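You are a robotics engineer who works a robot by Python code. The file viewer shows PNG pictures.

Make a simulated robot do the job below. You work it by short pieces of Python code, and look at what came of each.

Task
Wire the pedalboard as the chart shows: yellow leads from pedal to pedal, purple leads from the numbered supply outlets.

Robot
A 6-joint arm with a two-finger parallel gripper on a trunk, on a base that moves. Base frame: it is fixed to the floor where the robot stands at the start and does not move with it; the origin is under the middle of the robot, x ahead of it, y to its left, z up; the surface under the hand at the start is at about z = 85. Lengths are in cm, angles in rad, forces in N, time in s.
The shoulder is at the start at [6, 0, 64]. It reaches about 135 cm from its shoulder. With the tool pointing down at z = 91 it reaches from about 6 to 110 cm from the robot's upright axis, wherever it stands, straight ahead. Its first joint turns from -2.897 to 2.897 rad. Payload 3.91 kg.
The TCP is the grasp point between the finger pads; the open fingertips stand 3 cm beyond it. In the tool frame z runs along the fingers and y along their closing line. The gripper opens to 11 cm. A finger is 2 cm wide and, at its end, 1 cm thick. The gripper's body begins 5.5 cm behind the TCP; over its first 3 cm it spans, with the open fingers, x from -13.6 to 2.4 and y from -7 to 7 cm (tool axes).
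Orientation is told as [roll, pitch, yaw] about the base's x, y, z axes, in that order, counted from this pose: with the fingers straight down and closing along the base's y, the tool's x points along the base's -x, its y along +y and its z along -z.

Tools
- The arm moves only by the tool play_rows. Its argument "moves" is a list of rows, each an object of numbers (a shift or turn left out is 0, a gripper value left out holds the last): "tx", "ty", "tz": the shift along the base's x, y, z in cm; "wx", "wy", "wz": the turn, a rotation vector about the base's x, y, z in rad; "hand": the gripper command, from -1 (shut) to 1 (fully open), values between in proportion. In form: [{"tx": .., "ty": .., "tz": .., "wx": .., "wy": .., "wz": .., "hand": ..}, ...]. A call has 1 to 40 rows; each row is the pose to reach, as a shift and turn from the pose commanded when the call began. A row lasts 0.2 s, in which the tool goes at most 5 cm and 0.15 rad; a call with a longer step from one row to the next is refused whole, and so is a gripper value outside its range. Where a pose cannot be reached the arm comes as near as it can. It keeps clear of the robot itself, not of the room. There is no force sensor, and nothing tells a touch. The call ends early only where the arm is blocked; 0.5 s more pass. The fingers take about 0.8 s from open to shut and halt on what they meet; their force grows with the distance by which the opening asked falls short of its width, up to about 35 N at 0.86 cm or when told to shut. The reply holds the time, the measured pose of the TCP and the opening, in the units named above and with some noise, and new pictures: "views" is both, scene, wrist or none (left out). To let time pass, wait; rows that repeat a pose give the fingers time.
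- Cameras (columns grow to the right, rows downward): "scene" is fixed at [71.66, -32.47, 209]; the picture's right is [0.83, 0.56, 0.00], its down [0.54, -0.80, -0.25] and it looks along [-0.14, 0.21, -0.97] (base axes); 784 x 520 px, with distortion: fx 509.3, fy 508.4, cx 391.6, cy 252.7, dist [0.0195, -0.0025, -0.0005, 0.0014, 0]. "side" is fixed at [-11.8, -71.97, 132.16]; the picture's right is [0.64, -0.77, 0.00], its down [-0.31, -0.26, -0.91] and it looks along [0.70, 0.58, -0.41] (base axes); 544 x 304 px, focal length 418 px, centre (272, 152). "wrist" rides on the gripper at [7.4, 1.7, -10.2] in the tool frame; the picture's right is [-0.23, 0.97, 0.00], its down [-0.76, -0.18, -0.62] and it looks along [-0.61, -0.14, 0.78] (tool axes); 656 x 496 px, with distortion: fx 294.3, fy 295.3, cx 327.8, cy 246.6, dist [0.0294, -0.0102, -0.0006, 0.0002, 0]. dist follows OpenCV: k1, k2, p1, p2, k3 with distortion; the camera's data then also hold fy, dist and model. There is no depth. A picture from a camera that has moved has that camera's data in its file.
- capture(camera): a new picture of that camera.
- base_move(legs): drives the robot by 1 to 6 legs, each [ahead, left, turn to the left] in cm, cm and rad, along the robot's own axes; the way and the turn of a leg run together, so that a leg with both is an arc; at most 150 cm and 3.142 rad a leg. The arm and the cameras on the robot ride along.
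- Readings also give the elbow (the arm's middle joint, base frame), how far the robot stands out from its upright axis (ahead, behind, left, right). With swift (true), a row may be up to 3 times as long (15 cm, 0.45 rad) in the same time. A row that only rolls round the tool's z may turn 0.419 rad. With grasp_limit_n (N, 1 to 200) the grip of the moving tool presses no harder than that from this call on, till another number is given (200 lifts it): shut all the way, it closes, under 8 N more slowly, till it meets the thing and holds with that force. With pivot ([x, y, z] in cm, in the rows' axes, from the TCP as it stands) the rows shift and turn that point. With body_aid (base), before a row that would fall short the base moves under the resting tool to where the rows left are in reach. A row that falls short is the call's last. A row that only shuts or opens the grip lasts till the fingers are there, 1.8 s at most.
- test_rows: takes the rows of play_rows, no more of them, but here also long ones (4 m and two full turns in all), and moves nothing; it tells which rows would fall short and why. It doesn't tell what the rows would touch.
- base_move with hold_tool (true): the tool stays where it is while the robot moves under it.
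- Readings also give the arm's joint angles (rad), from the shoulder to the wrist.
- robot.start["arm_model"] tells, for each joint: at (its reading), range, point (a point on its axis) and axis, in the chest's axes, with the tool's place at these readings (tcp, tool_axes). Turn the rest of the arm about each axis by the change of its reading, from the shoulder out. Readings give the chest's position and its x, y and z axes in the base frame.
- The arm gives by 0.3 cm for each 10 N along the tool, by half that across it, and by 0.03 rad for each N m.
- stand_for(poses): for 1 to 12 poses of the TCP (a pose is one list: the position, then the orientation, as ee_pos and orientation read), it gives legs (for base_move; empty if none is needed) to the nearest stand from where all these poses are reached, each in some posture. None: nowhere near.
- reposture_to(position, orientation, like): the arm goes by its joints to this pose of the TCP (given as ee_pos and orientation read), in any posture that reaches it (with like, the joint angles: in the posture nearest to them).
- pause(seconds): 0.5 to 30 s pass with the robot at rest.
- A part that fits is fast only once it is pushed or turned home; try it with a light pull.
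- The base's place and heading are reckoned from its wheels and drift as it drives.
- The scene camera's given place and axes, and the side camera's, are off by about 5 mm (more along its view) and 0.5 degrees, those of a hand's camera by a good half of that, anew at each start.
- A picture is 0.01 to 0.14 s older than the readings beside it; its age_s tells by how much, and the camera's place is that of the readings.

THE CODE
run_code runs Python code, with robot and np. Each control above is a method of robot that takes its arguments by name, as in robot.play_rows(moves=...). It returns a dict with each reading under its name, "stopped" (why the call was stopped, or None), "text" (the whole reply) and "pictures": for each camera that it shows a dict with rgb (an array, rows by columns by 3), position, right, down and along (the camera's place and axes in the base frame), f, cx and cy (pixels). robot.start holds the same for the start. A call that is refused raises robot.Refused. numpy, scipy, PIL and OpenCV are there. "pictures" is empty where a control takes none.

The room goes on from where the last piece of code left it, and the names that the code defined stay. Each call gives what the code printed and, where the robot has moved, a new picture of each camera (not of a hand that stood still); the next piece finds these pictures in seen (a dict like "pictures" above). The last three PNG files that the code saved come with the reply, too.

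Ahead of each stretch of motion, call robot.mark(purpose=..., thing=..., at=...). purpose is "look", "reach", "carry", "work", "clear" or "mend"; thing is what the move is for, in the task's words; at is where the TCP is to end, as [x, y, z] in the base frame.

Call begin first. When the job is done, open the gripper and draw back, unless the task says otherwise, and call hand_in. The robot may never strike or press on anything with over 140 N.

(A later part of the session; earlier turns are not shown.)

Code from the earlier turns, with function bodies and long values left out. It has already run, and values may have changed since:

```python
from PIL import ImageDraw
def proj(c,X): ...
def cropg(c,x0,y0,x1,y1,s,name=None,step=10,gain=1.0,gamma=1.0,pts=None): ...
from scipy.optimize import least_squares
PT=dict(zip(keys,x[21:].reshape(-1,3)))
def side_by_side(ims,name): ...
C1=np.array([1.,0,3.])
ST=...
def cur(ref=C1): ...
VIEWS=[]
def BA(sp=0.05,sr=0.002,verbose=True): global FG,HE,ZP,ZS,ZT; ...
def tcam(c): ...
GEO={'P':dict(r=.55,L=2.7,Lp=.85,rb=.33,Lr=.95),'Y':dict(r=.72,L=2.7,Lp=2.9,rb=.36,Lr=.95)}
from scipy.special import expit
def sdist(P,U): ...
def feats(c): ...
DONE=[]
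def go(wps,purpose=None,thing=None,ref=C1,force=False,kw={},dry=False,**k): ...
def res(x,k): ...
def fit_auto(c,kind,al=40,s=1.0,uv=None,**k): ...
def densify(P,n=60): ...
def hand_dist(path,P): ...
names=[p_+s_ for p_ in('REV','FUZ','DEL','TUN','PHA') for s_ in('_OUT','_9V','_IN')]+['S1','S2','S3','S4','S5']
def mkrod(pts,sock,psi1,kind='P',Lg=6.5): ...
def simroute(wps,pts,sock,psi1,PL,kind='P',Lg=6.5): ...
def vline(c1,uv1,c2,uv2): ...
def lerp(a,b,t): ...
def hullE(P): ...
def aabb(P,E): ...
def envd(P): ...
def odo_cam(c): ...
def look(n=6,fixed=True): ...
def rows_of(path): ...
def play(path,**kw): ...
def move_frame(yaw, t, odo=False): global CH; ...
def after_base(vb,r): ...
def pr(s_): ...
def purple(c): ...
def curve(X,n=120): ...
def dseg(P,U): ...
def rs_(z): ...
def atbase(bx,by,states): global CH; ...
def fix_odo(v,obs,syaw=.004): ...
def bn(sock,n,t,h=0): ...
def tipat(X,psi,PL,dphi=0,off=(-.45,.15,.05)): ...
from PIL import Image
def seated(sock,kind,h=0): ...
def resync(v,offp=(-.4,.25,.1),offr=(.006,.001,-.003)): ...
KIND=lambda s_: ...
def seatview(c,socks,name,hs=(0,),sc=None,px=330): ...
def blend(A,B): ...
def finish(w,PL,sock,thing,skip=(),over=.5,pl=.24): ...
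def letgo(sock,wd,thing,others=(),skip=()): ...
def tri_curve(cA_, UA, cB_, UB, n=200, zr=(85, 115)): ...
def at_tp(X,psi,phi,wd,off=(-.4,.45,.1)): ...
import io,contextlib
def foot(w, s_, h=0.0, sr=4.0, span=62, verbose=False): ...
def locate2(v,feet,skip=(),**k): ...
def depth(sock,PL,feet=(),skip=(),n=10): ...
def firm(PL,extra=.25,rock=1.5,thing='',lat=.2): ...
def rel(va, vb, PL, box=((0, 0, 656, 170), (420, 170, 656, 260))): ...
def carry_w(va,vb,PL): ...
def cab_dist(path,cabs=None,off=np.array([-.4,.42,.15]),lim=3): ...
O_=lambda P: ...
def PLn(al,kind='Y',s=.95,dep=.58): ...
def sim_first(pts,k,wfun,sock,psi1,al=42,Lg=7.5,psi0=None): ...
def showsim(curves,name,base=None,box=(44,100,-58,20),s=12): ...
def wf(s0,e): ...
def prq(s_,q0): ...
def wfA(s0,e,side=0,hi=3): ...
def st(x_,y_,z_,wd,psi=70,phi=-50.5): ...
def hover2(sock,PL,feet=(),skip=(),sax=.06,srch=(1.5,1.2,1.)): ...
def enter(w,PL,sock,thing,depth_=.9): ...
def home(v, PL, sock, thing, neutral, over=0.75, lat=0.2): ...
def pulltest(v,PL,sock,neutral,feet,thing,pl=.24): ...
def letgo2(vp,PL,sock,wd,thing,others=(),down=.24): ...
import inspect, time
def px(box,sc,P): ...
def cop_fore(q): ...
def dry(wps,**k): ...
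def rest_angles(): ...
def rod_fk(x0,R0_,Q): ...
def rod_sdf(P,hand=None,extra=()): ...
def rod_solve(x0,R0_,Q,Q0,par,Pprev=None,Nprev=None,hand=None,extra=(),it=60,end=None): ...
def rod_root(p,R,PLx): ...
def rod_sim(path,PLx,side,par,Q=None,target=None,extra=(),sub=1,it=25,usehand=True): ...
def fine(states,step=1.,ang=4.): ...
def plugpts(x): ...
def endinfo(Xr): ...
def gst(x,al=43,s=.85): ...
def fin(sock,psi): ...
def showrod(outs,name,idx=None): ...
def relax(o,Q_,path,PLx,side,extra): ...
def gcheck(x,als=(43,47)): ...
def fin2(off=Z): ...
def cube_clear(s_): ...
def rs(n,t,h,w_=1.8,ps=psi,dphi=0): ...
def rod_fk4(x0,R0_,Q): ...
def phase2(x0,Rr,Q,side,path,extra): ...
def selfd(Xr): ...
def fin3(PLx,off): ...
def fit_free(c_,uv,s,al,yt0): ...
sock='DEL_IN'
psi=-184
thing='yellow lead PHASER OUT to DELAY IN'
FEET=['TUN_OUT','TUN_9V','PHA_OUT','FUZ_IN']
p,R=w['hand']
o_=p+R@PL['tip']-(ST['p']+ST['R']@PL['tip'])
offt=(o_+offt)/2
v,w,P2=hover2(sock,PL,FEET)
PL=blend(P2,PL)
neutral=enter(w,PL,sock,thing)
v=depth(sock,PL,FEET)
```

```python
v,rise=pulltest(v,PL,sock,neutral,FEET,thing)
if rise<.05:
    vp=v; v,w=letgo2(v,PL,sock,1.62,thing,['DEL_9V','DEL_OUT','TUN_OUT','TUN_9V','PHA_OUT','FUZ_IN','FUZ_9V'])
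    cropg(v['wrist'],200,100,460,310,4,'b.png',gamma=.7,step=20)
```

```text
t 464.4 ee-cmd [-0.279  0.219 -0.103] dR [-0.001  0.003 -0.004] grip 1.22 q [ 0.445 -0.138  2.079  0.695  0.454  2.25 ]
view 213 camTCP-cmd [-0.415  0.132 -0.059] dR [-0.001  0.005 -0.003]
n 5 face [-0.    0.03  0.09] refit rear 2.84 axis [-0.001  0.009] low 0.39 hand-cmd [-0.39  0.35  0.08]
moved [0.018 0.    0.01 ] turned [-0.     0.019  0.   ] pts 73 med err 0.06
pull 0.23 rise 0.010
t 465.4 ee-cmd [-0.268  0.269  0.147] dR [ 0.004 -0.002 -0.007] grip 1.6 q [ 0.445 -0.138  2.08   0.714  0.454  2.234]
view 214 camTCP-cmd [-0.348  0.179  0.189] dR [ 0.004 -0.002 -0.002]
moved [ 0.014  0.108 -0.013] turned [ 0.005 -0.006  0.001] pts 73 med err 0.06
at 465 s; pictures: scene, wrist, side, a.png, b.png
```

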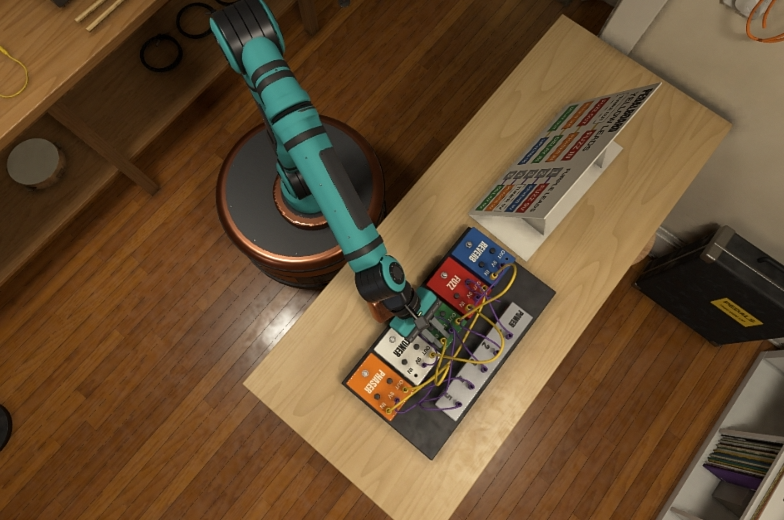

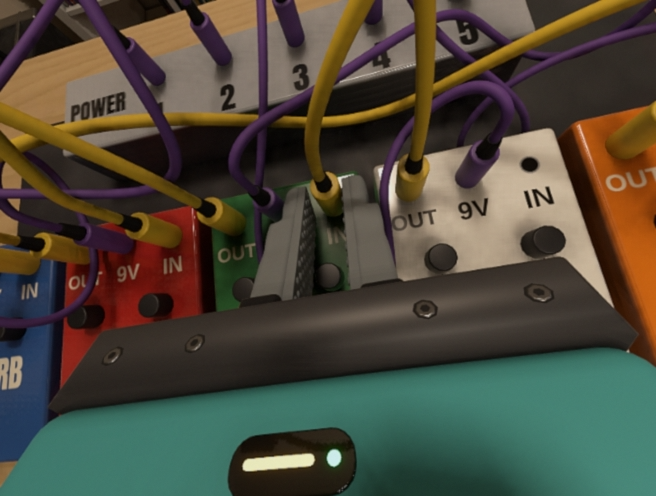

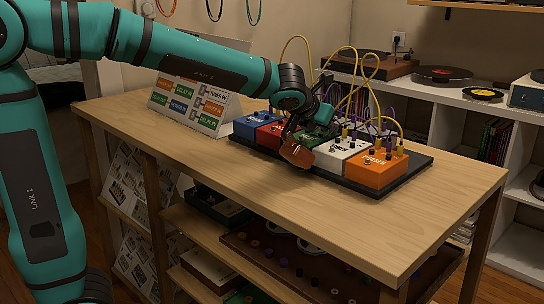

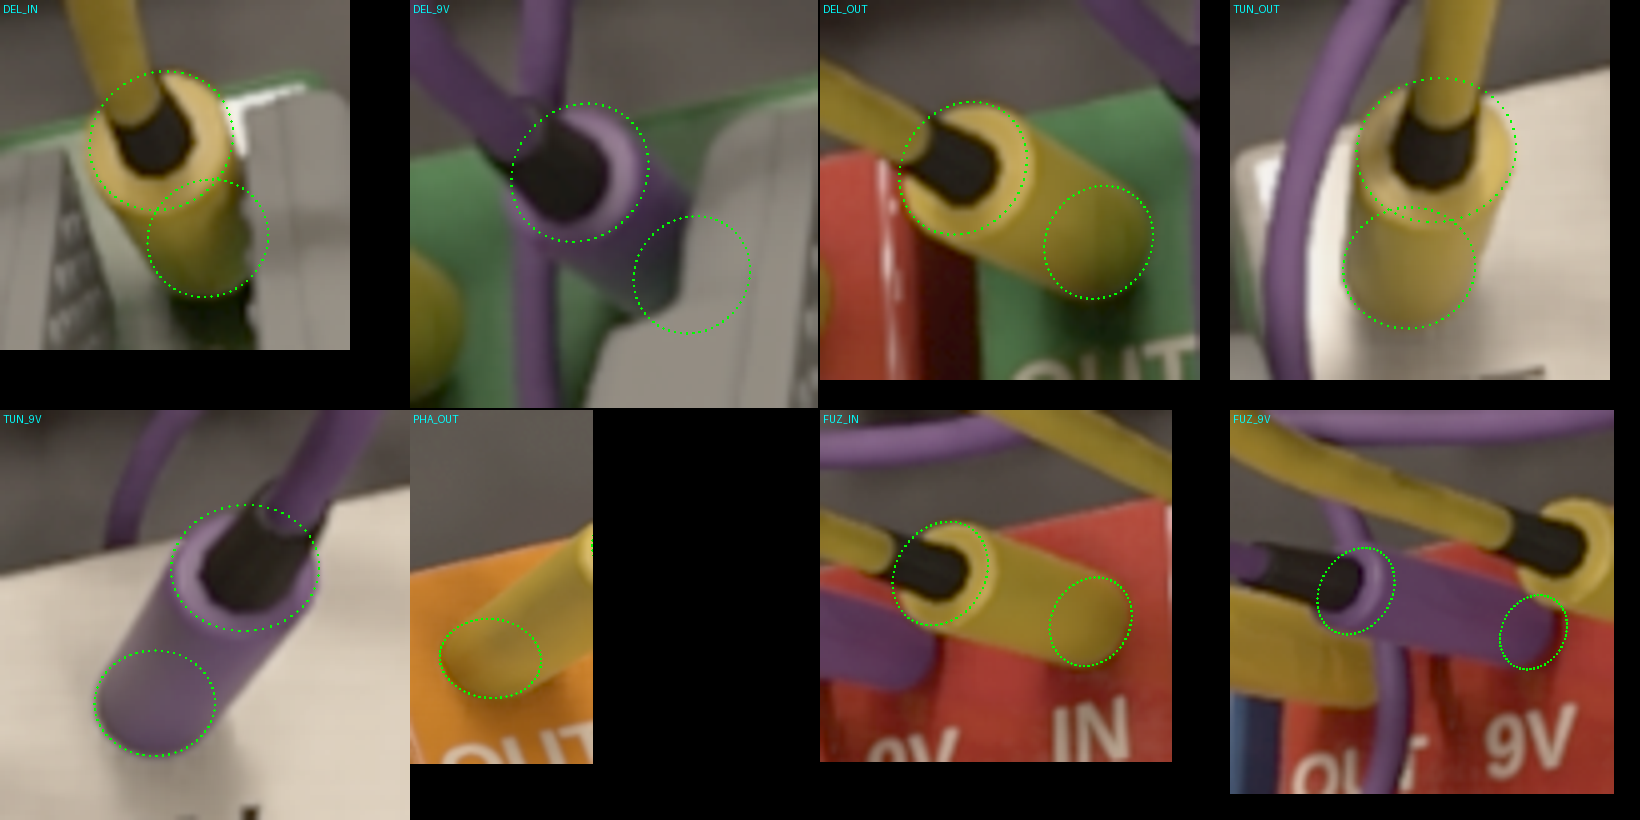

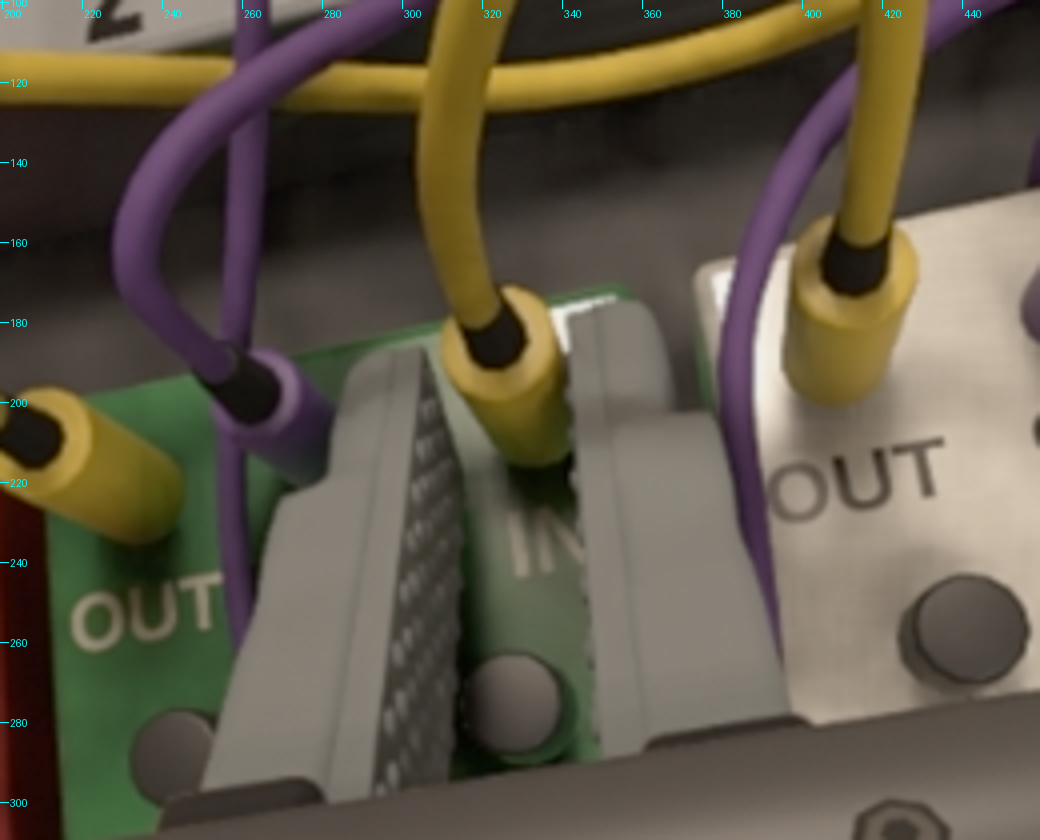

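```python
DONE.append('DEL_IN')
c=cur(); zt=ST['R'][:,2]; yt=ST['R'][:,1]
W=[np.r_[c[:3]-zt*.6+yt*.08,c[3:]],np.r_[c[:3]-zt*3.6+yt*.1,c[3:]],
   np.r_[69.5,-18.6,101.5,-184,52,2.5],
   np.r_[57.5,-17.5,105,-184,60,11.]]
path=dry(W,wmax=.14,amax=1.2)
print(np.array([s for p,R,s in path]).round(1))
side_by_side([cropg(v['wrist'],60,205,150,270,10,gamma=.6,step=10),cropg(VIEWS[189]['wrist'],430,140,510,215,9,gamma=.6,step=10)],'a.png')
```

```text
rows 9 ikerr 0.01 margin [2.147 0.967 0.369 1.953 1.279 0.712] qend [ 0.715 -0.499  2.197  0.91   0.728  2.012]
{'copper-pedals': (1.9, 0), 'finger-pedals': (0.8, 0), 'finger-knobs': (0.7, 0), 'finger-plugs': (-0.1, 0)}
cop-fore 6.3 {'P2-fing': (1.4, 0), 'P5-body': (0.8, 0), 'P5-fing': (-0.3, 2), 'A-fing': (2.1, 0)}
[[  76.4  -19.1   93.9 -184.    50.3    1.6]
 [  74.8  -18.9   95.3 -184.    50.3    1.6]
 [  72.7  -18.8   97.9 -184.    50.6    1.8]
 [  70.4  -18.7  100.8 -184.    51.6    2.3]
 [  67.3  -18.4  102.6 -184.    53.1    3.4]
 [  63.9  -18.1  104.  -184.    55.2    5.6]
 [  60.7  -17.8  104.7 -184.    57.5    8.2]
 [  58.6  -17.6  105.  -184.    59.2   10. ]
 [  57.5  -17.5  105.  -184.    60.    11. ]]
at 465 s; pictures: a.png
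```

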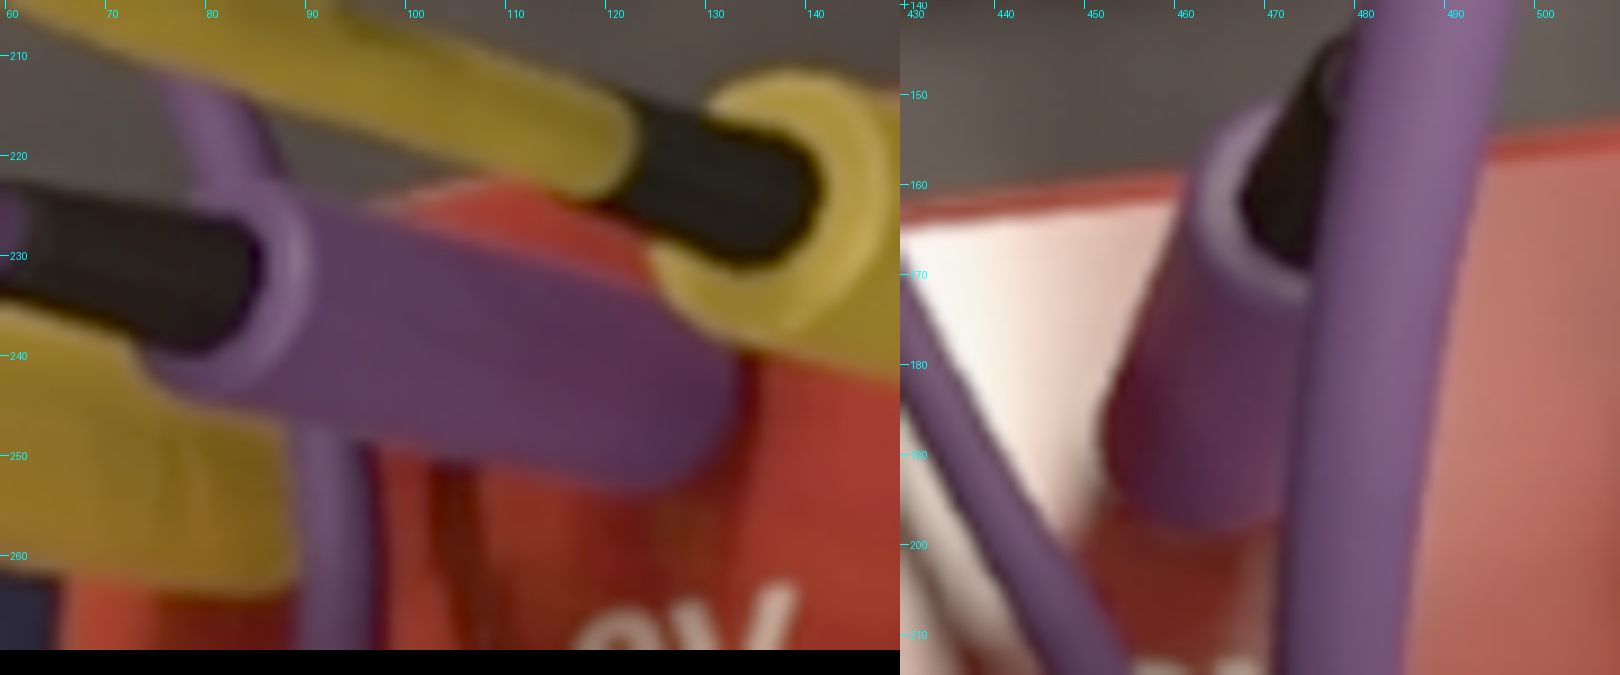

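```python
print([(i,round(float(vv_['r']['clock']),0)) for i,vv_ in enumerate(VIEWS) if 'w' in vv_ and i>100])
sel=[i for i in (150,152,155,160,161,162,163,173,196,204) ]
side_by_side([cropg(VIEWS[i]['side'],286,100,304,126,11,gamma=.7,step=0) for i in range(140,210) if 'side' in VIEWS[i] and i in (145,150,154,156,164,173,196,204)],'a.png')
side_by_side([cropg(VIEWS[i]['scene'],468,288,486,306,11,gamma=.7,step=0) for i in range(140,210) if 'side' in VIEWS[i] and i in (145,150,154,156,164,173,196,204)],'b.png')
print([(i,round(float(VIEWS[i]['r']['clock']),0)) for i in (145,150,154,156,164,173,196,204)])
```

```text
[(101, 256.0), (103, 258.0), (104, 260.0), (105, 262.0), (106, 263.0), (107, 264.0), (111, 284.0), (112, 285.0), (113, 292.0), (114, 292.0), (115, 293.0), (116, 295.0), (117, 296.0), (118, 298.0), (122, 314.0), (123, 316.0), (124, 316.0), (125, 318.0), (126, 319.0), (127, 319.0), (128, 319.0), (135, 332.0), (136, 334.0), (137, 334.0), (138, 335.0), (139, 337.0), (140, 338.0), (141, 339.0), (142, 341.0), (143, 343.0), (144, 343.0), (145, 345.0), (146, 346.0), (147, 346.0), (148, 350.0), (157, 372.0), (158, 374.0), (159, 375.0), (160, 376.0), (161, 377.0), (162, 378.0), (167, 394.0), (168, 395.0), (169, 396.0), (170, 398.0), (171, 398.0), (172, 399.0), (176, 409.0), (177, 411.0), (178, 412.0), (179, 414.0), (180, 414.0), (181, 415.0), (185, 424.0), (186, 425.0), (187, 426.0), (188, 427.0), (189, 428.0), (190, 431.0), (191, 432.0), (192, 433.0), (193, 434.0), (194, 434.0), (195, 435.0), (199, 445.0), (200, 446.0), (201, 447.0), (202, 448.0), (203, 448.0), (209, 460.0), (210, 461.0), (211, 462.0), (212, 464.0), (213, 464.0), (214, 465.0)]
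[(145, 345.0), (150, 354.0), (154, 365.0), (156, 368.0), (164, 389.0), (173, 403.0), (196, 439.0), (204, 452.0)]
at 465 s; pictures: a.png, b.png
```

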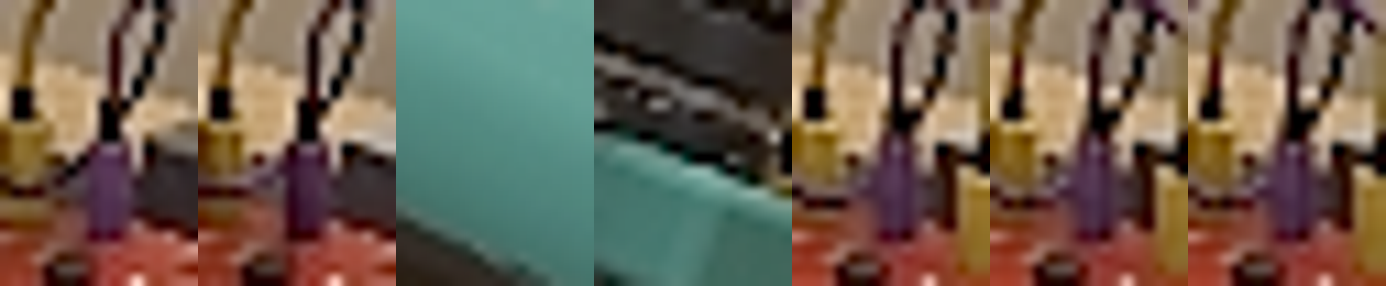

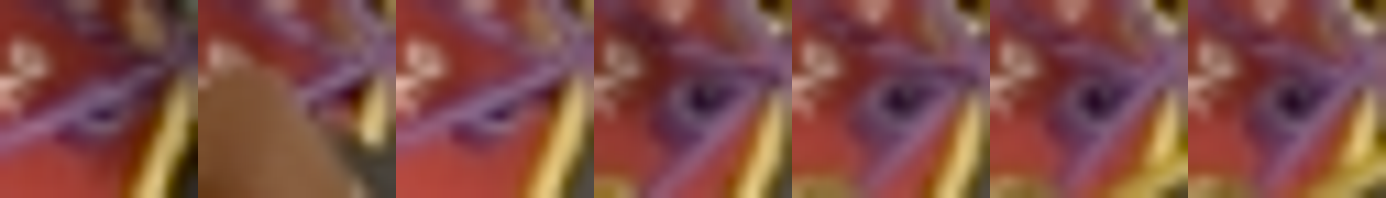

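```python
TH_=np.linspace(0,2*np.pi,28,endpoint=False)
def sprims(sock,x):
    g=GEO[KIND(sock)]; a=np.array([x[1],x[2],1.]); a/=np.linalg.norm(a); e1=np.cross(a,[0,1.,0]); e1/=np.linalg.norm(e1); e2=np.cross(a,e1); o=PT[sock]+[x[3],x[4],x[0]]
    ring=lambda s,r: o+s*a+r*(np.cos(TH_)[:,None]*e1+np.sin(TH_)[:,None]*e2)
    return [(0,np.r_[ring(0,g['r']),ring(2.62,g['r'])]),(2,ring(2.62,g['r'])),(1,np.r_[ring(2.62,g['rb']),ring(2.62+g['Lr'],g['rb']*.72)]),(3,np.r_[ring(2.62+g['Lr'],.19),ring(3.1+g['Lr'],.19)])]
def fit_standing(sock,ids,show=None):
    cams=[]
    for i in ids:
        c_=VIEWS[i]['w']; uv=proj(c_,PT[sock]+np.array([[0,0,0],[0,0,3.6]]))
        if (uv[:,0]>14).all() and (uv[:,0]<642).all() and (uv[:,1]>14).all() and (uv[:,1]<290).all(): cams.append(c_)
    FS=[feats(c_) for c_ in cams]; x=np.zeros(5)
    for marg,sg in ((.35,.05),(.22,.0)):
        RO=[]
        for c_,F_ in zip(cams,FS):
            Pp=proj(c_,np.concatenate([p_ for k,p_ in sprims(sock,x)[:3]])); sc=c_['f']/((PT[sock]-c_['position'])@c_['along']); m=marg*sc
            lo=np.maximum(np.floor(Pp.min(0)-m),0).astype(int); hi=np.minimum(np.ceil(Pp.max(0)+m),[655,495]).astype(int); yy,xx=np.mgrid[lo[1]:hi[1]+1,lo[0]:hi[0]+1]; U=np.c_[xx.ravel(),yy.ravel()]; U=U[sdist(Pp,U)<m]
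            RO.append((U.astype(float),F_[U[:,1],U[:,0]],sc))
        def res(x):
            rr=[]
            for c_,(U,Fv,sc) in zip(cams,RO):
                A=np.zeros((len(U),5)); A[:,4]=1
                for k,Pk in sprims(sock,x):
                    cv=expit(-sdist(proj(c_,Pk),U)/max(.42,sg*sc)); A*=(1-cv)[:,None]; A[:,k]+=cv
                co=np.linalg.solve(A.T@A+1e-2*np.eye(5),A.T@Fv+1e-2*Fv.mean(0)); e=np.linalg.norm(A@co-Fv,axis=1)/.03; rr.append(np.sqrt(np.log1p(e*e)))
            return np.concatenate(rr+[x[3:]/.004])
        x=least_squares(res,x,x_scale=[.1,.02,.02,.03,.03],max_nfev=20).x
    print(sock,len(cams),'views dz %.2f lean x %.1f y %.1f deg'%(x[0],*np.degrees(x[1:3])))
    return x
t0=time.time()
fit_standing('FUZ_9V',[167,168,170,176,177,179,187,190,191,209,212]); fit_standing('FUZ_9V',[157,158]); 
fit_standing('DEL_9V',[167,170,176,177]); fit_standing('DEL_9V',[190,191]); fit_standing('DEL_9V',[199,201,211,212]); print(time.time()-t0)
side_by_side([cropg(VIEWS[i]['wrist'],215,165,315,265,3,gamma=.65,step=0) for i in (157,158,159,160,161,162)],'a.png')
```

```text
FUZ_9V 10 views dz 0.38 lean x 0.6 y -0.6 deg
FUZ_9V 2 views dz 0.13 lean x 4.0 y -1.2 deg
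DEL_9V 4 views dz -0.01 lean x 0.7 y -1.0 deg
DEL_9V 2 views dz 0.11 lean x -0.4 y -5.2 deg
DEL_9V 3 views dz 0.04 lean x 0.7 y -0.7 deg
12.27097201347351
at 465 s; pictures: a.png
```

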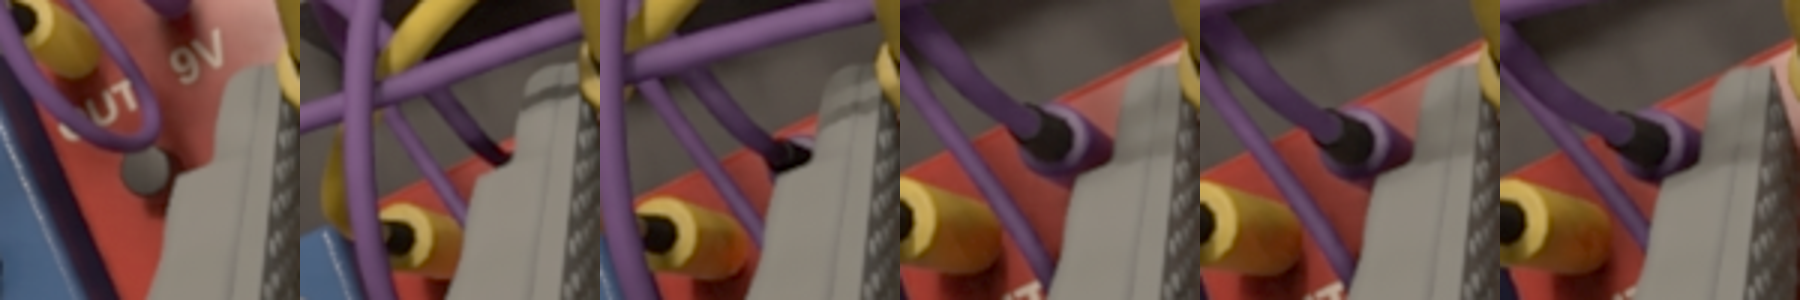

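```python
def overlay(sock,i,xs,px_=300):
    c_=VIEWS[i].get('w') if isinstance(i,int) else i
    Pp=proj(c_,np.concatenate([p_ for k,p_ in sprims(sock,np.zeros(5))[:3]])); ce=(Pp.min(0)+Pp.max(0))/2; hw=int(np.ptp(Pp,axis=0).max()/2*1.15+3); z=max(2,round(px_/(2*hw))); x0_,y0_=int(max(ce[0]-hw,0)),int(max(ce[1]-hw,0))
    out=[]
    for x_ in xs:
        im=cropg(c_,x0_,y0_,min(x0_+2*hw,c_['rgb'].shape[1]),y0_+2*hw,z,gamma=.55,step=0); dr=ImageDraw.Draw(im); pr_=sprims(sock,np.array(x_,float))
        for Pk in (pr_[0][1][:28],pr_[1][1],pr_[2][1][:28]):
            for q in (proj(c_,Pk)-[x0_,y0_]+.5)*z: dr.ellipse([q[0]-.8,q[1]-.8,q[0]+.8,q[1]+.8],fill=(0,255,0))
        out.append(im)
    return out
xf=fit_standing('FUZ_9V',[160,161,162,187,188,189,212,214]); print(xf)
H_=[[0,0,0,0,0],[.05,.01,.065,0,0],[.38,0,0,0,0]]; ids=(161,189,177,195,214)
I=Image.new('RGB',(330*len(ids),330*3))
for j,i in enumerate(ids):
    for k,im in enumerate(overlay('FUZ_9V',i,H_)): I.paste(im,(330*j,330*k))
I.save('a.png')
```

```text
FUZ_9V 8 views dz 0.31 lean x 0.4 y -1.1 deg
[ 0.305  0.007 -0.018 -0.016 -0.016]
at 465 s; pictures: a.png
```

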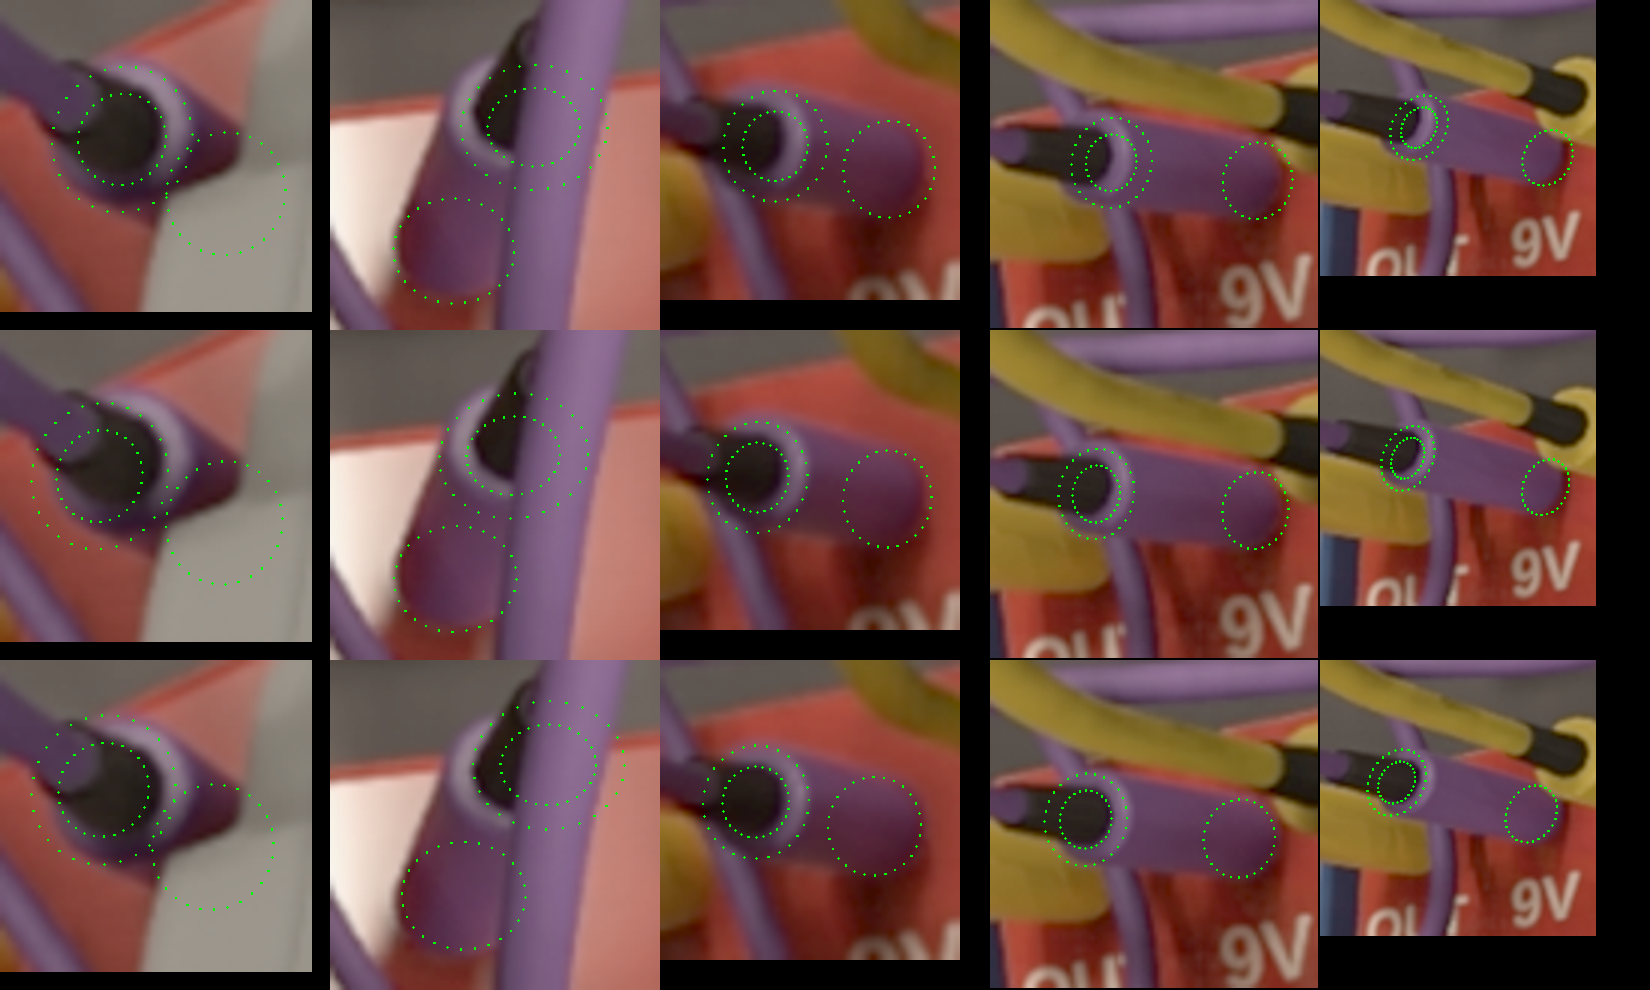

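```python
def grid(items,name,n=5,px_=300):
    I=Image.new('RGB',(330*n,330*(-(-len(items)//n))))
    for j,(s_,i) in enumerate(items):
        im=overlay(s_,i,[[0,0,0,0,0]],px_)[0]; ImageDraw.Draw(im).text((3,3),'%s %s'%(s_,i if isinstance(i,int) else ''),fill=(0,255,255)); I.paste(im,(330*(j%n),330*(j//n)))
    I.save(name)
grid([(s_,i) for i in (209,199,185) for s_ in ('S1','S2','S3','S4','S5') if 10<proj(VIEWS[i]['w'],PT[s_])[0]<645 and proj(VIEWS[i]['w'],PT[s_])[1]>20],'a.png')
grid([('REV_9V',189),('REV_9V',176),('REV_IN',195),('REV_IN',209),('FUZ_OUT',189),('FUZ_OUT',195),('FUZ_IN',189),('FUZ_IN',214),('TUN_9V',203),('TUN_9V',214),('PHA_9V',203),('PHA_9V',172),('PHA_IN',203),('PHA_OUT',209),('PHA_OUT',210)],'b.png')
```

```text
at 465 s; pictures: a.png, b.png
```

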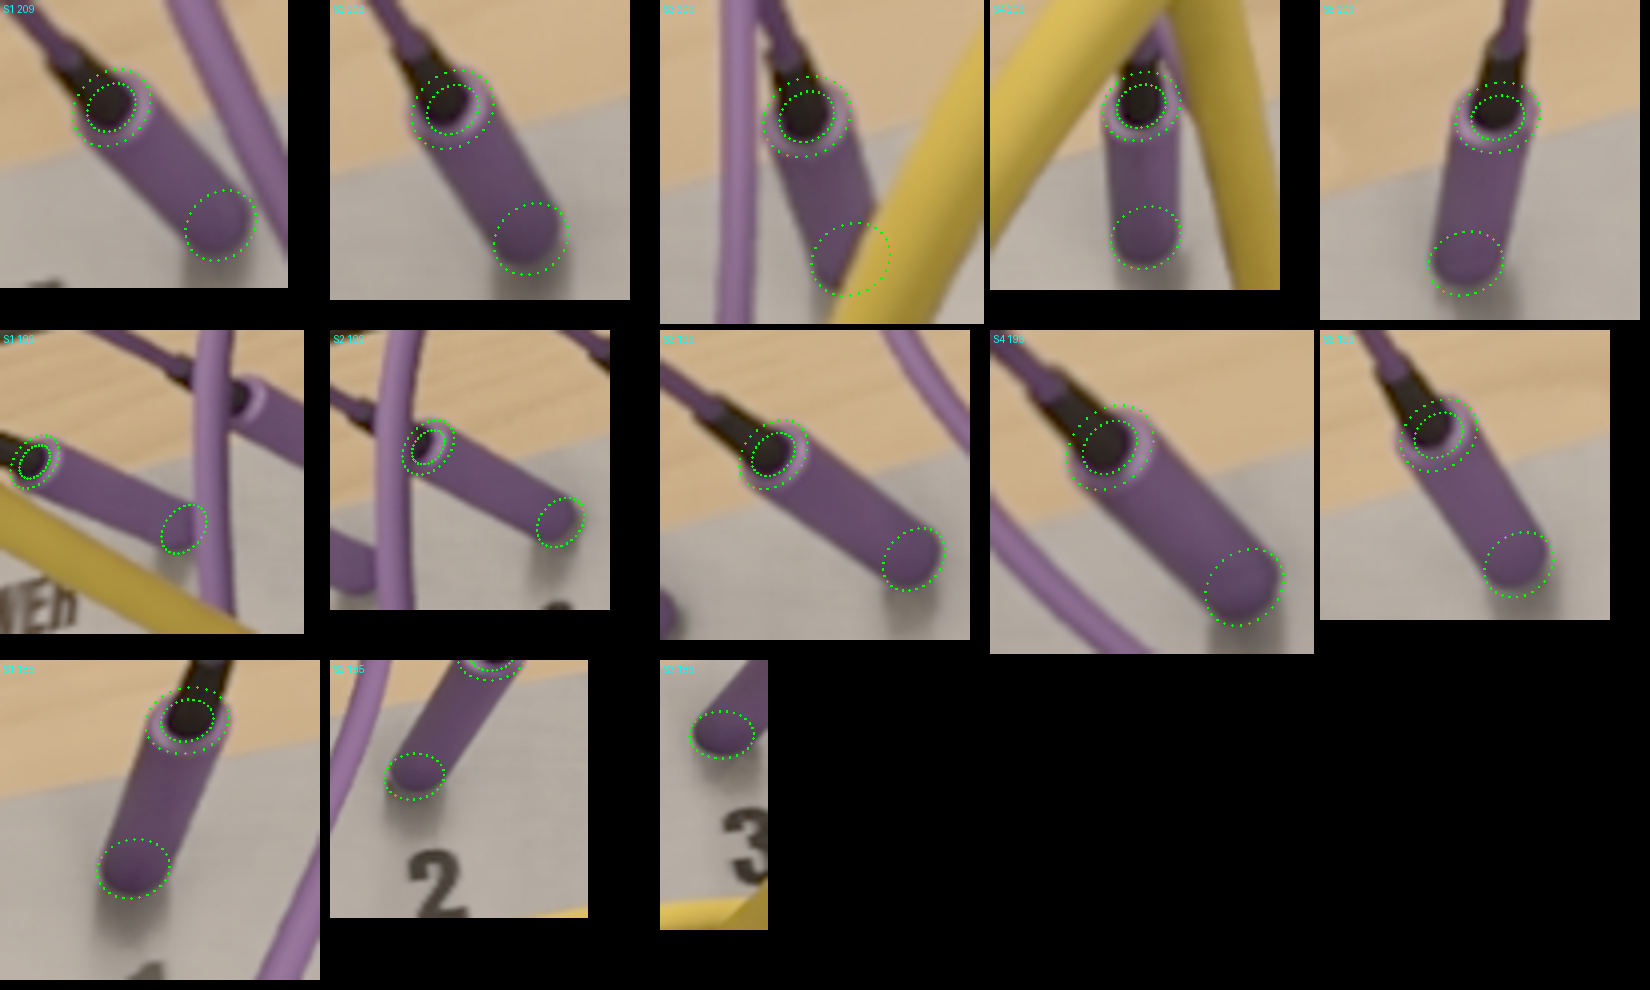

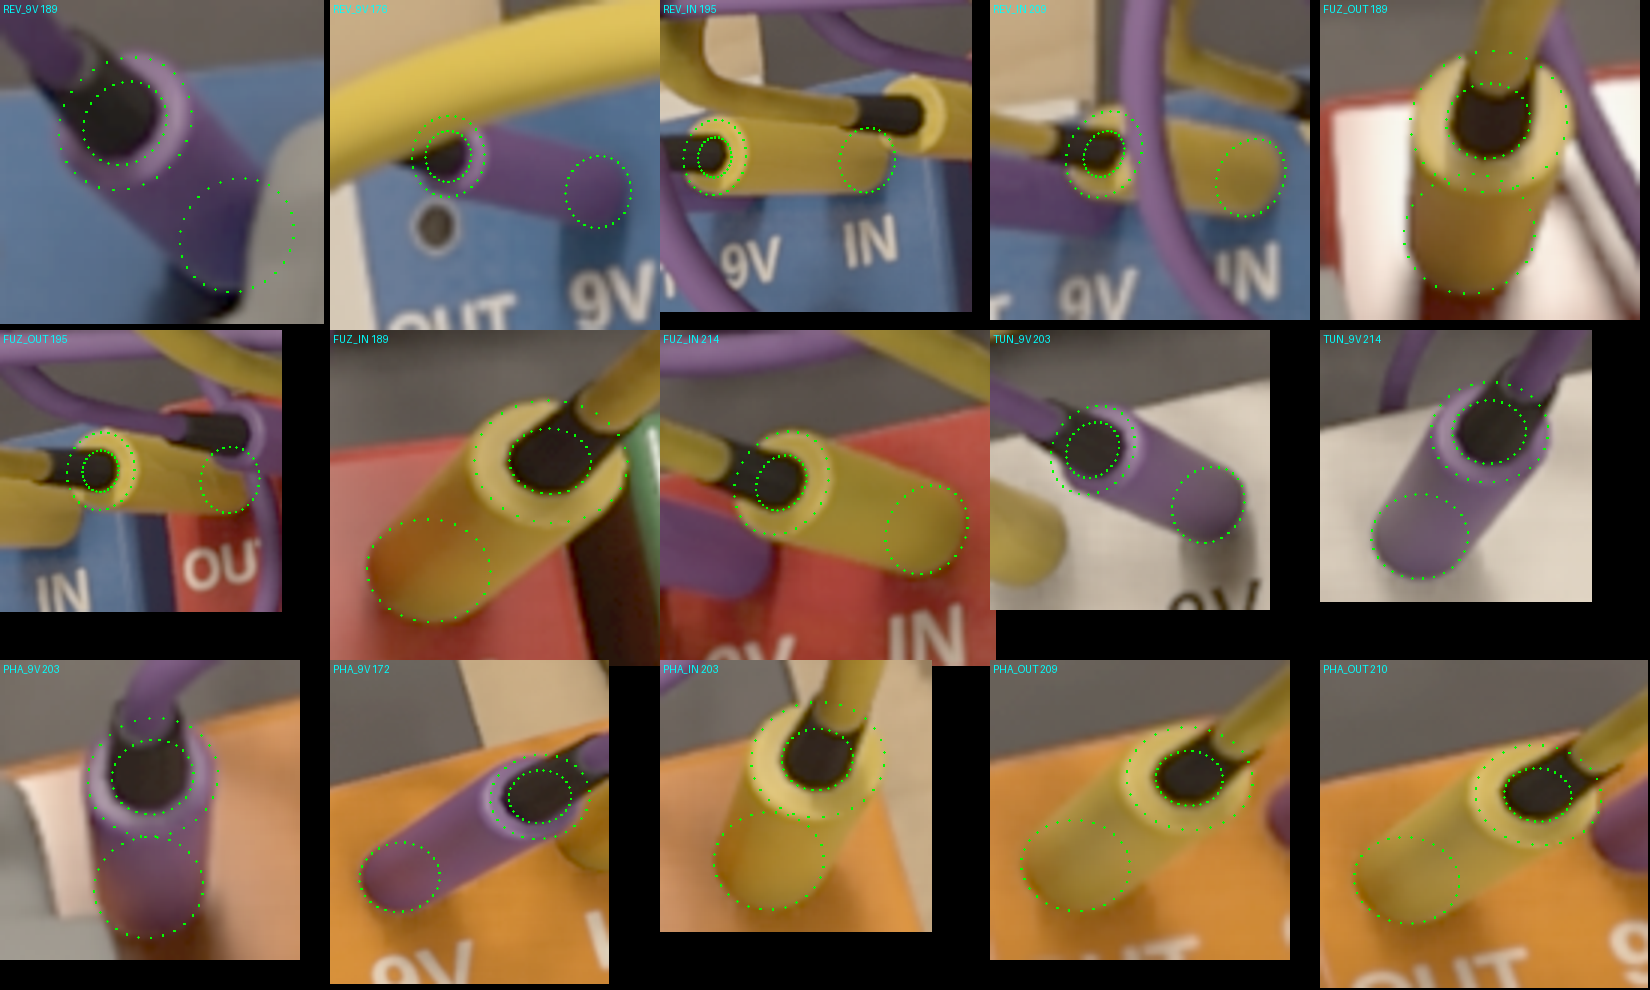

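```python
for i in (135,136,139,141,145,148,157,176,185,190,199,201,209,210): 
    c_=VIEWS[i]['w']; print(i,c_['position'].round(1),[s_ for s_ in ('S1','S2','S3','S4','S5') if 14<proj(c_,PT[s_])[0]<642 and 40<proj(c_,PT[s_])[1]<290])
for s_ in ('S1','S2','S3','S4','S5'):
    fit_standing(s_,[185,199,201,209,210]); 
    try: fit_standing(s_,[139,141,145,148,185,199,209])
    except Exception as e_: print(e_)
```

```text
135 [ 88.3  -4.4 118.4] ['S1', 'S2', 'S3']
136 [ 89.8  -4.5 108.9] ['S1', 'S2', 'S3', 'S4']
139 [ 89.9  -4.1 106.8] ['S1', 'S2', 'S3', 'S4']
141 [ 89.9  -4.2 106.8] ['S1', 'S2', 'S3', 'S4']
145 [ 89.6 -14.2 107.1] ['S2', 'S3', 'S4', 'S5']
148 [ 71.8 -28.9 102.4] ['S1', 'S2']
157 [ 67.4  -9.1 112.5] []
176 [ 69.4 -13.1 112.5] []
185 [ 72.2  -1.  110.4] ['S1']
190 [ 69.9 -17.1 109. ] []
199 [ 69.4 -33.7 110.4] ['S1', 'S2', 'S3', 'S4', 'S5']
201 [ 69.1 -33.5 106.6] ['S2', 'S3', 'S4', 'S5']
209 [ 69.6 -19.7 113.4] ['S1', 'S2', 'S3', 'S4', 'S5']
210 [ 70.9 -20.  110.3] ['S1', 'S2', 'S3', 'S4', 'S5']
S1 2 views dz 0.01 lean x 1.6 y -0.1 deg
S1 4 views dz 0.07 lean x -0.6 y -0.1 deg
S2 3 views dz 0.17 lean x -0.6 y 0.3 deg
S2 6 views dz 0.10 lean x -0.2 y -0.5 deg
S3 4 views dz 0.04 lean x -0.4 y 0.2 deg
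S3 5 views dz 0.31 lean x 0.3 y 0.6 deg
S4 4 views dz 0.00 lean x 0.9 y 1.1 deg
S4 3 views dz 0.03 lean x -0.3 y 0.7 deg
S5 3 views dz 0.12 lean x 0.8 y 0.8 deg
S5 3 views dz 0.08 lean x 1.0 y 1.1 deg
at 465 s; pictures: none, as the robot has not moved
```

```python
for i,vv_ in enumerate(VIEWS[:150]):
    if 'w' in vv_ or 'face' in vv_:
        c_=vv_.get('w'); hp=c_['hand'][0]+c_['hand'][1]@C1; near=min(names,key=lambda n:np.linalg.norm(PT[n][:2]-hp[:2]))
        if near[0]=='S': print(i,round(float(vv_['r']['clock'])),near,'cam',c_['position'].round(0),'face',np.round(vv_['face'],2) if 'face' in vv_ else '', 'grip',vv_['r']['grip_width'])
grid([('S2',139),('S2',141),('S2',145),('S2',147),('S2',148),('S5',145),('S5',147),('S4',145),('S4',147),('S1',148),('S2',201),('S3',201),('S4',201),('S5',201),('S5',210)],'a.png')
```

```text
Traceback (most recent call last):
  File "code340", line 4, in <module>
    c_=vv_.get('w'); hp=c_['hand'][0]+c_['hand'][1]@C1; near=min(names,key=lambda n:np.linalg.norm(PT[n][:2]-hp[:2]))
                        ~~^^^^^^^^
TypeError: 'float' object is not subscriptable
at 465 s; pictures: none, as the robot has not moved
```

```python
for i,vv_ in enumerate(VIEWS[:150]):
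    c_=vv_.get('w')
    if isinstance(c_,dict):
        hp=c_['hand'][0]+c_['hand'][1]@C1; near=min(names,key=lambda n:np.linalg.norm(PT[n][:2]-hp[:2]))
        print(i,round(float(vv_['r']['clock'])),near,'cam',c_['position'].round(0),'face',np.round(vv_['face'],2) if 'face' in vv_ else '', 'grip',vv_['r']['grip_width'])
grid([('S2',139),('S2',141),('S2',145),('S2',147),('S2',148),('S5',145),('S5',147),('S4',145),('S4',147),('S1',148),('S2',201),('S3',201),('S4',201),('S5',201),('S5',210)],'a.png')
```

```text
5 14 PHA_9V cam [ 72. -37. 109.] face  grip 1.04
6 15 PHA_9V cam [ 72. -37. 107.] face  grip 1.04
7 15 PHA_9V cam [ 72. -37. 107.] face  grip 1.04
11 28 S4 cam [ 89. -27. 110.] face  grip 1.09
12 29 S4 cam [ 89. -27. 108.] face  grip 1.09
13 30 S4 cam [ 89. -27. 108.] face  grip 1.09
19 52 FUZ_OUT cam [ 75.  -5. 112.] face  grip 1.24
20 54 FUZ_OUT cam [ 74.  -5. 107.] face  grip 1.24
21 55 FUZ_OUT cam [ 75.  -5. 107.] face  grip 1.24
25 75 PHA_IN cam [ 69. -39. 111.] face  grip 1.25
26 77 PHA_IN cam [ 70. -39. 117.] face  grip 1.25
27 78 PHA_IN cam [ 69. -39. 111.] face  grip 1.25
28 80 PHA_IN cam [ 69. -39. 107.] face  grip 1.25
29 81 PHA_IN cam [ 69. -39. 107.] face  grip 1.25
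36 105 REV_9V cam [ 73.   2. 109.] face  grip 1.03
37 106 REV_9V cam [ 73.   2. 108.] face  grip 1.03
38 107 REV_9V cam [ 72.   2. 107.] face  grip 1.03
39 108 REV_9V cam [ 72.   2. 107.] face  grip 1.03
43 121 S2 cam [ 89.  -9. 109.] face  grip 1.05
44 122 S2 cam [ 89.  -9. 107.] face  grip 1.05
45 123 S2 cam [ 89.  -9. 107.] face  grip 1.05
53 142 DEL_9V cam [ 73. -16. 110.] face  grip 1.07
54 143 DEL_9V cam [ 73. -16. 108.] face  grip 1.07
55 144 DEL_9V cam [ 73. -16. 108.] face  grip 1.07
64 159 S5 cam [ 89. -23. 109.] face  grip 1.06
65 161 S5 cam [ 89. -23. 107.] face  grip 1.06
66 162 S5 cam [ 89. -23. 107.] face  grip 1.06
75 188 FUZ_9V cam [ 60.   5. 131.] face  grip 1.03
76 192 DEL_9V cam [ 59. -16. 119.] face  grip 1.03
77 195 FUZ_9V cam [ 74.  -8. 110.] face  grip 1.03
78 196 FUZ_9V cam [ 74.  -8. 108.] face  grip 1.03
79 197 FUZ_9V cam [ 74.  -8. 108.] face  grip 1.03
92 236 TUN_9V cam [ 72. -27. 110.] face  grip 1.06
93 238 TUN_IN cam [ 77. -29. 109.] face  grip 1.06
95 246 TUN_9V cam [ 72. -27. 109.] face  grip 1.06
96 247 TUN_9V cam [ 72. -27. 108.] face  grip 1.06
97 248 TUN_9V cam [ 73. -28. 108.] face  grip 1.06
98 250 TUN_IN cam [ 77. -29. 108.] face  grip 1.06
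99 252 TUN_9V cam [ 72. -27. 108.] face  grip 1.06
100 255 TUN_IN cam [ 72. -31. 108.] face  grip 1.06
101 256 TUN_IN cam [ 75. -31. 108.] face  grip 1.06
103 258 TUN_9V cam [ 72. -27. 108.] face  grip 1.06
104 260 TUN_9V cam [ 72. -27. 107.] face  grip 1.06
105 262 TUN_9V cam [ 72. -27. 108.] face  grip 1.06
106 263 TUN_9V cam [ 72. -27. 107.] face  grip 1.06
107 264 TUN_9V cam [ 72. -27. 107.] face  grip 1.06
111 284 TUN_9V cam [ 71. -27. 111.] face  grip 2.28
112 285 TUN_9V cam [ 72. -27. 108.] face  grip 2.01
113 292 TUN_9V cam [ 72. -27. 108.] face  grip 1.07
114 292 TUN_9V cam [ 72. -27. 109.] face  grip 1.07
115 293 TUN_9V cam [ 71. -27. 108.] face  grip 1.07
116 295 TUN_9V cam [ 71. -27. 107.] face  grip 1.07
117 296 TUN_9V cam [ 71. -27. 107.] face  grip 1.07
118 298 TUN_9V cam [ 71. -27. 107.] face  grip 1.97
122 314 S4 cam [ 87. -24. 121.] face  grip 1.05
123 316 S3 cam [ 89. -14. 109.] face  grip 1.05
124 316 S3 cam [ 89. -14. 108.] face  grip 1.05
125 318 S3 cam [ 89. -14. 107.] face  grip 1.05
126 319 S3 cam [ 89. -14. 107.] face  grip 1.05
127 319 S3 cam [ 89. -14. 107.] face  grip 1.65
128 319 S3 cam [ 89. -14. 107.] face  grip 1.65
135 332 S1 cam [ 88.  -4. 118.] face  grip 1.05
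136 334 S1 cam [ 90.  -5. 109.] face  grip 1.05
137 334 S1 cam [ 90.  -4. 109.] face  grip 1.05
138 335 S1 cam [ 90.  -4. 107.] face [ 0.12 -0.03  0.04] grip 1.05
139 337 S1 cam [ 90.  -4. 107.] face [-0.01  0.01 -0.14] grip 1.05
140 338 S1 cam [ 90.  -4. 107.] face [-0.01 -0.01 -0.14] grip 1.05
141 339 S1 cam [ 90.  -4. 107.] face  grip 1.75
142 341 S3 cam [ 90. -14. 109.] face  grip 1.75
143 343 S3 cam [ 89. -15. 108.] face  grip 1.07
144 343 S3 cam [ 89. -14. 109.] face  grip 1.07
145 345 S3 cam [ 90. -14. 107.] face [-0.01 -0.01 -0.11] grip 1.07
146 346 S3 cam [ 90. -14. 107.] face [-0.   -0.01 -0.1 ] grip 1.07
147 346 S3 cam [ 89. -14. 107.] face  grip 1.55
148 350 DEL_9V cam [ 72. -29. 102.] face  grip 1.55
at 465 s; pictures: a.png
```

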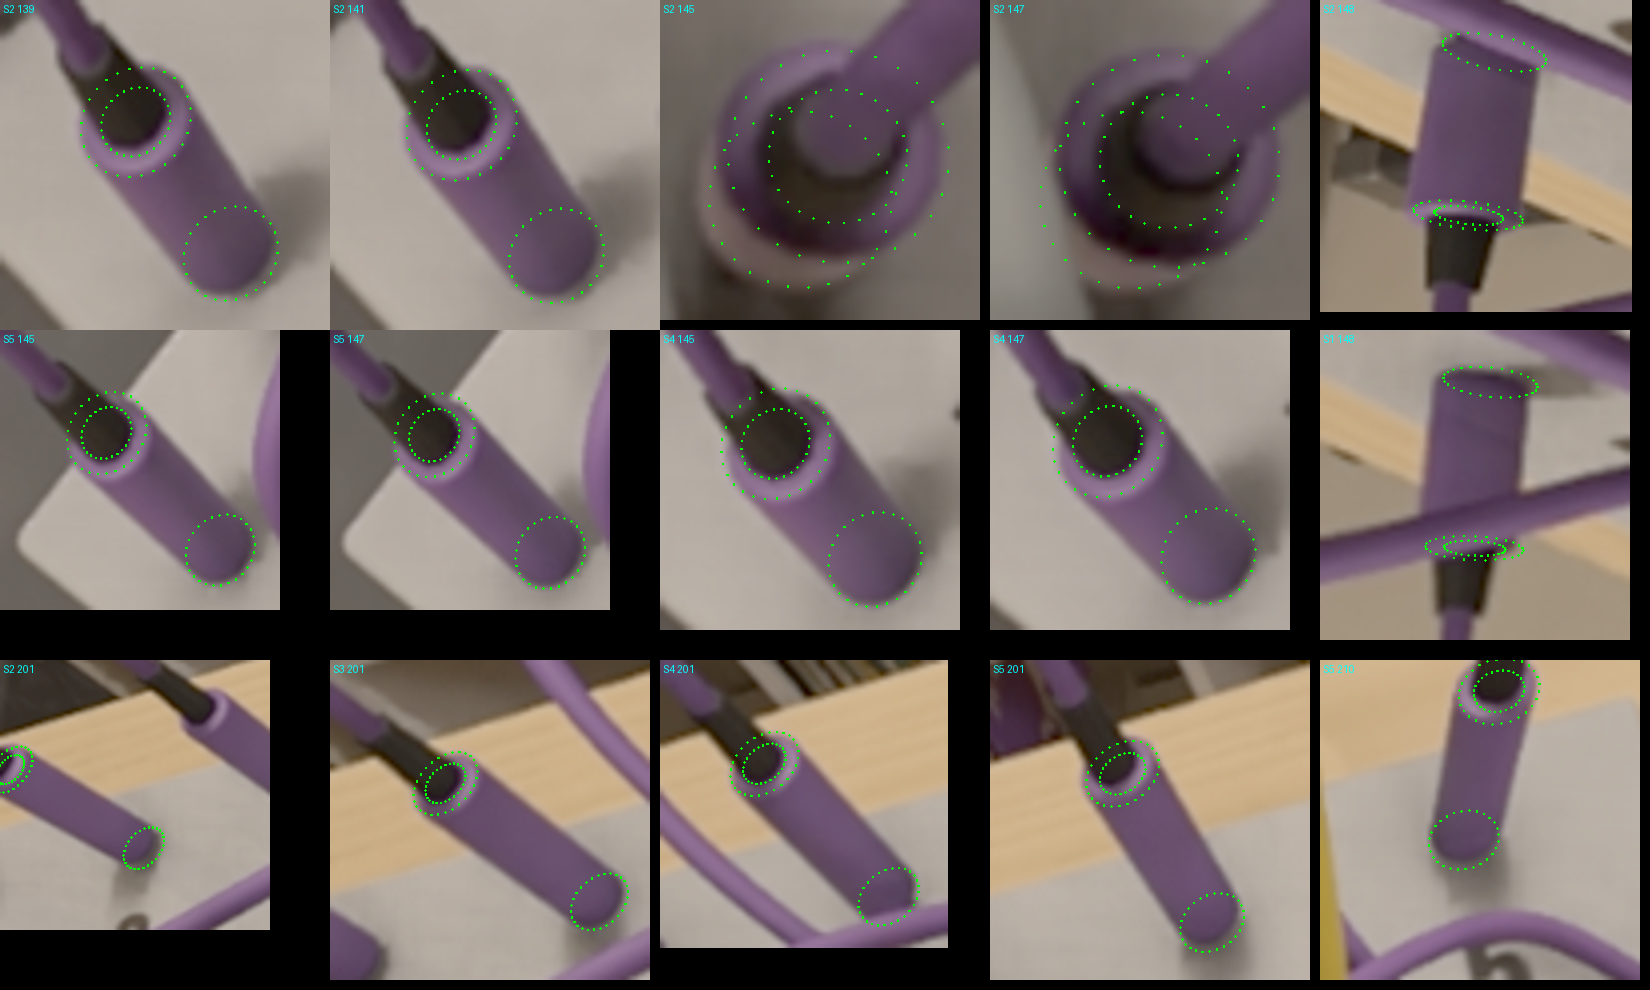

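```python
PR=PLn(40,'P',s=.9,dep=.55)
for nm,a_,b_ in (('S4',12,13),('REV_9V',38,39),('S2',44,45),('DEL_9V',54,55),('S5',65,66),('FUZ_9V',78,79),('TUN_9V fail',106,107),('TUN_9V',116,117),('S3 fail',125,126),('S1',139,140),('S3',145,146)):
    out=[]
    for i in (a_-1,a_,b_):
        vv_=VIEWS[i]
        if not isinstance(vv_.get('w'),dict): out.append(None); continue
        p,R=vv_['w']['hand']; pc,Rc=vv_['cmd']; out.append((round(float((p+R@C1)[2]-ZP),2),round(float((p+R@C1-pc-Rc@C1)[2]),2)))
    with contextlib.redirect_stdout(io.StringIO()):
        try: d=rel(VIEWS[a_],VIEWS[b_],PR)
        except Exception as e_: d=[np.nan]*3
    print(nm,'(corner h, hand-cmd) before/press/pull',out,'rise %.3f'%d[2])
```

```text
S4 (corner h, hand-cmd) before/press/pull [(4.06, 0.07), (2.06, 0.55), (2.06, -0.06)] rise 0.008
REV_9V (corner h, hand-cmd) before/press/pull [(3.19, 0.11), (2.01, 0.51), (1.98, -0.06)] rise -0.031
S2 (corner h, hand-cmd) before/press/pull [(3.93, -0.08), (2.12, 0.37), (2.07, -0.28)] rise -0.058
DEL_9V (corner h, hand-cmd) before/press/pull [(3.83, 0.02), (1.83, 0.42), (1.8, -0.15)] rise -0.025
S5 (corner h, hand-cmd) before/press/pull [(4.04, 0.11), (1.78, 0.42), (1.77, -0.05)] rise -0.042
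FUZ_9V (corner h, hand-cmd) before/press/pull [(3.98, 0.04), (2.15, 0.7), (1.94, -0.34)] rise -0.203
TUN_9V fail (corner h, hand-cmd) before/press/pull [(2.35, 0.17), (1.79, 0.57), (1.77, -0.15)] rise -0.013
TUN_9V (corner h, hand-cmd) before/press/pull [(3.12, 0.24), (2.01, 0.85), (2.01, -0.0)] rise 0.004
S3 fail (corner h, hand-cmd) before/press/pull [(2.9, 0.0), (1.8, 0.59), (1.86, -0.17)] rise 0.110
S1 (corner h, hand-cmd) before/press/pull [(1.86, 0.89), (1.68, 0.96), (1.67, -0.08)] rise -0.018
S3 (corner h, hand-cmd) before/press/pull [(3.24, 0.27), (1.87, 0.97), (1.88, 0.01)] rise -0.021
at 465 s; pictures: none, as the robot has not moved
```

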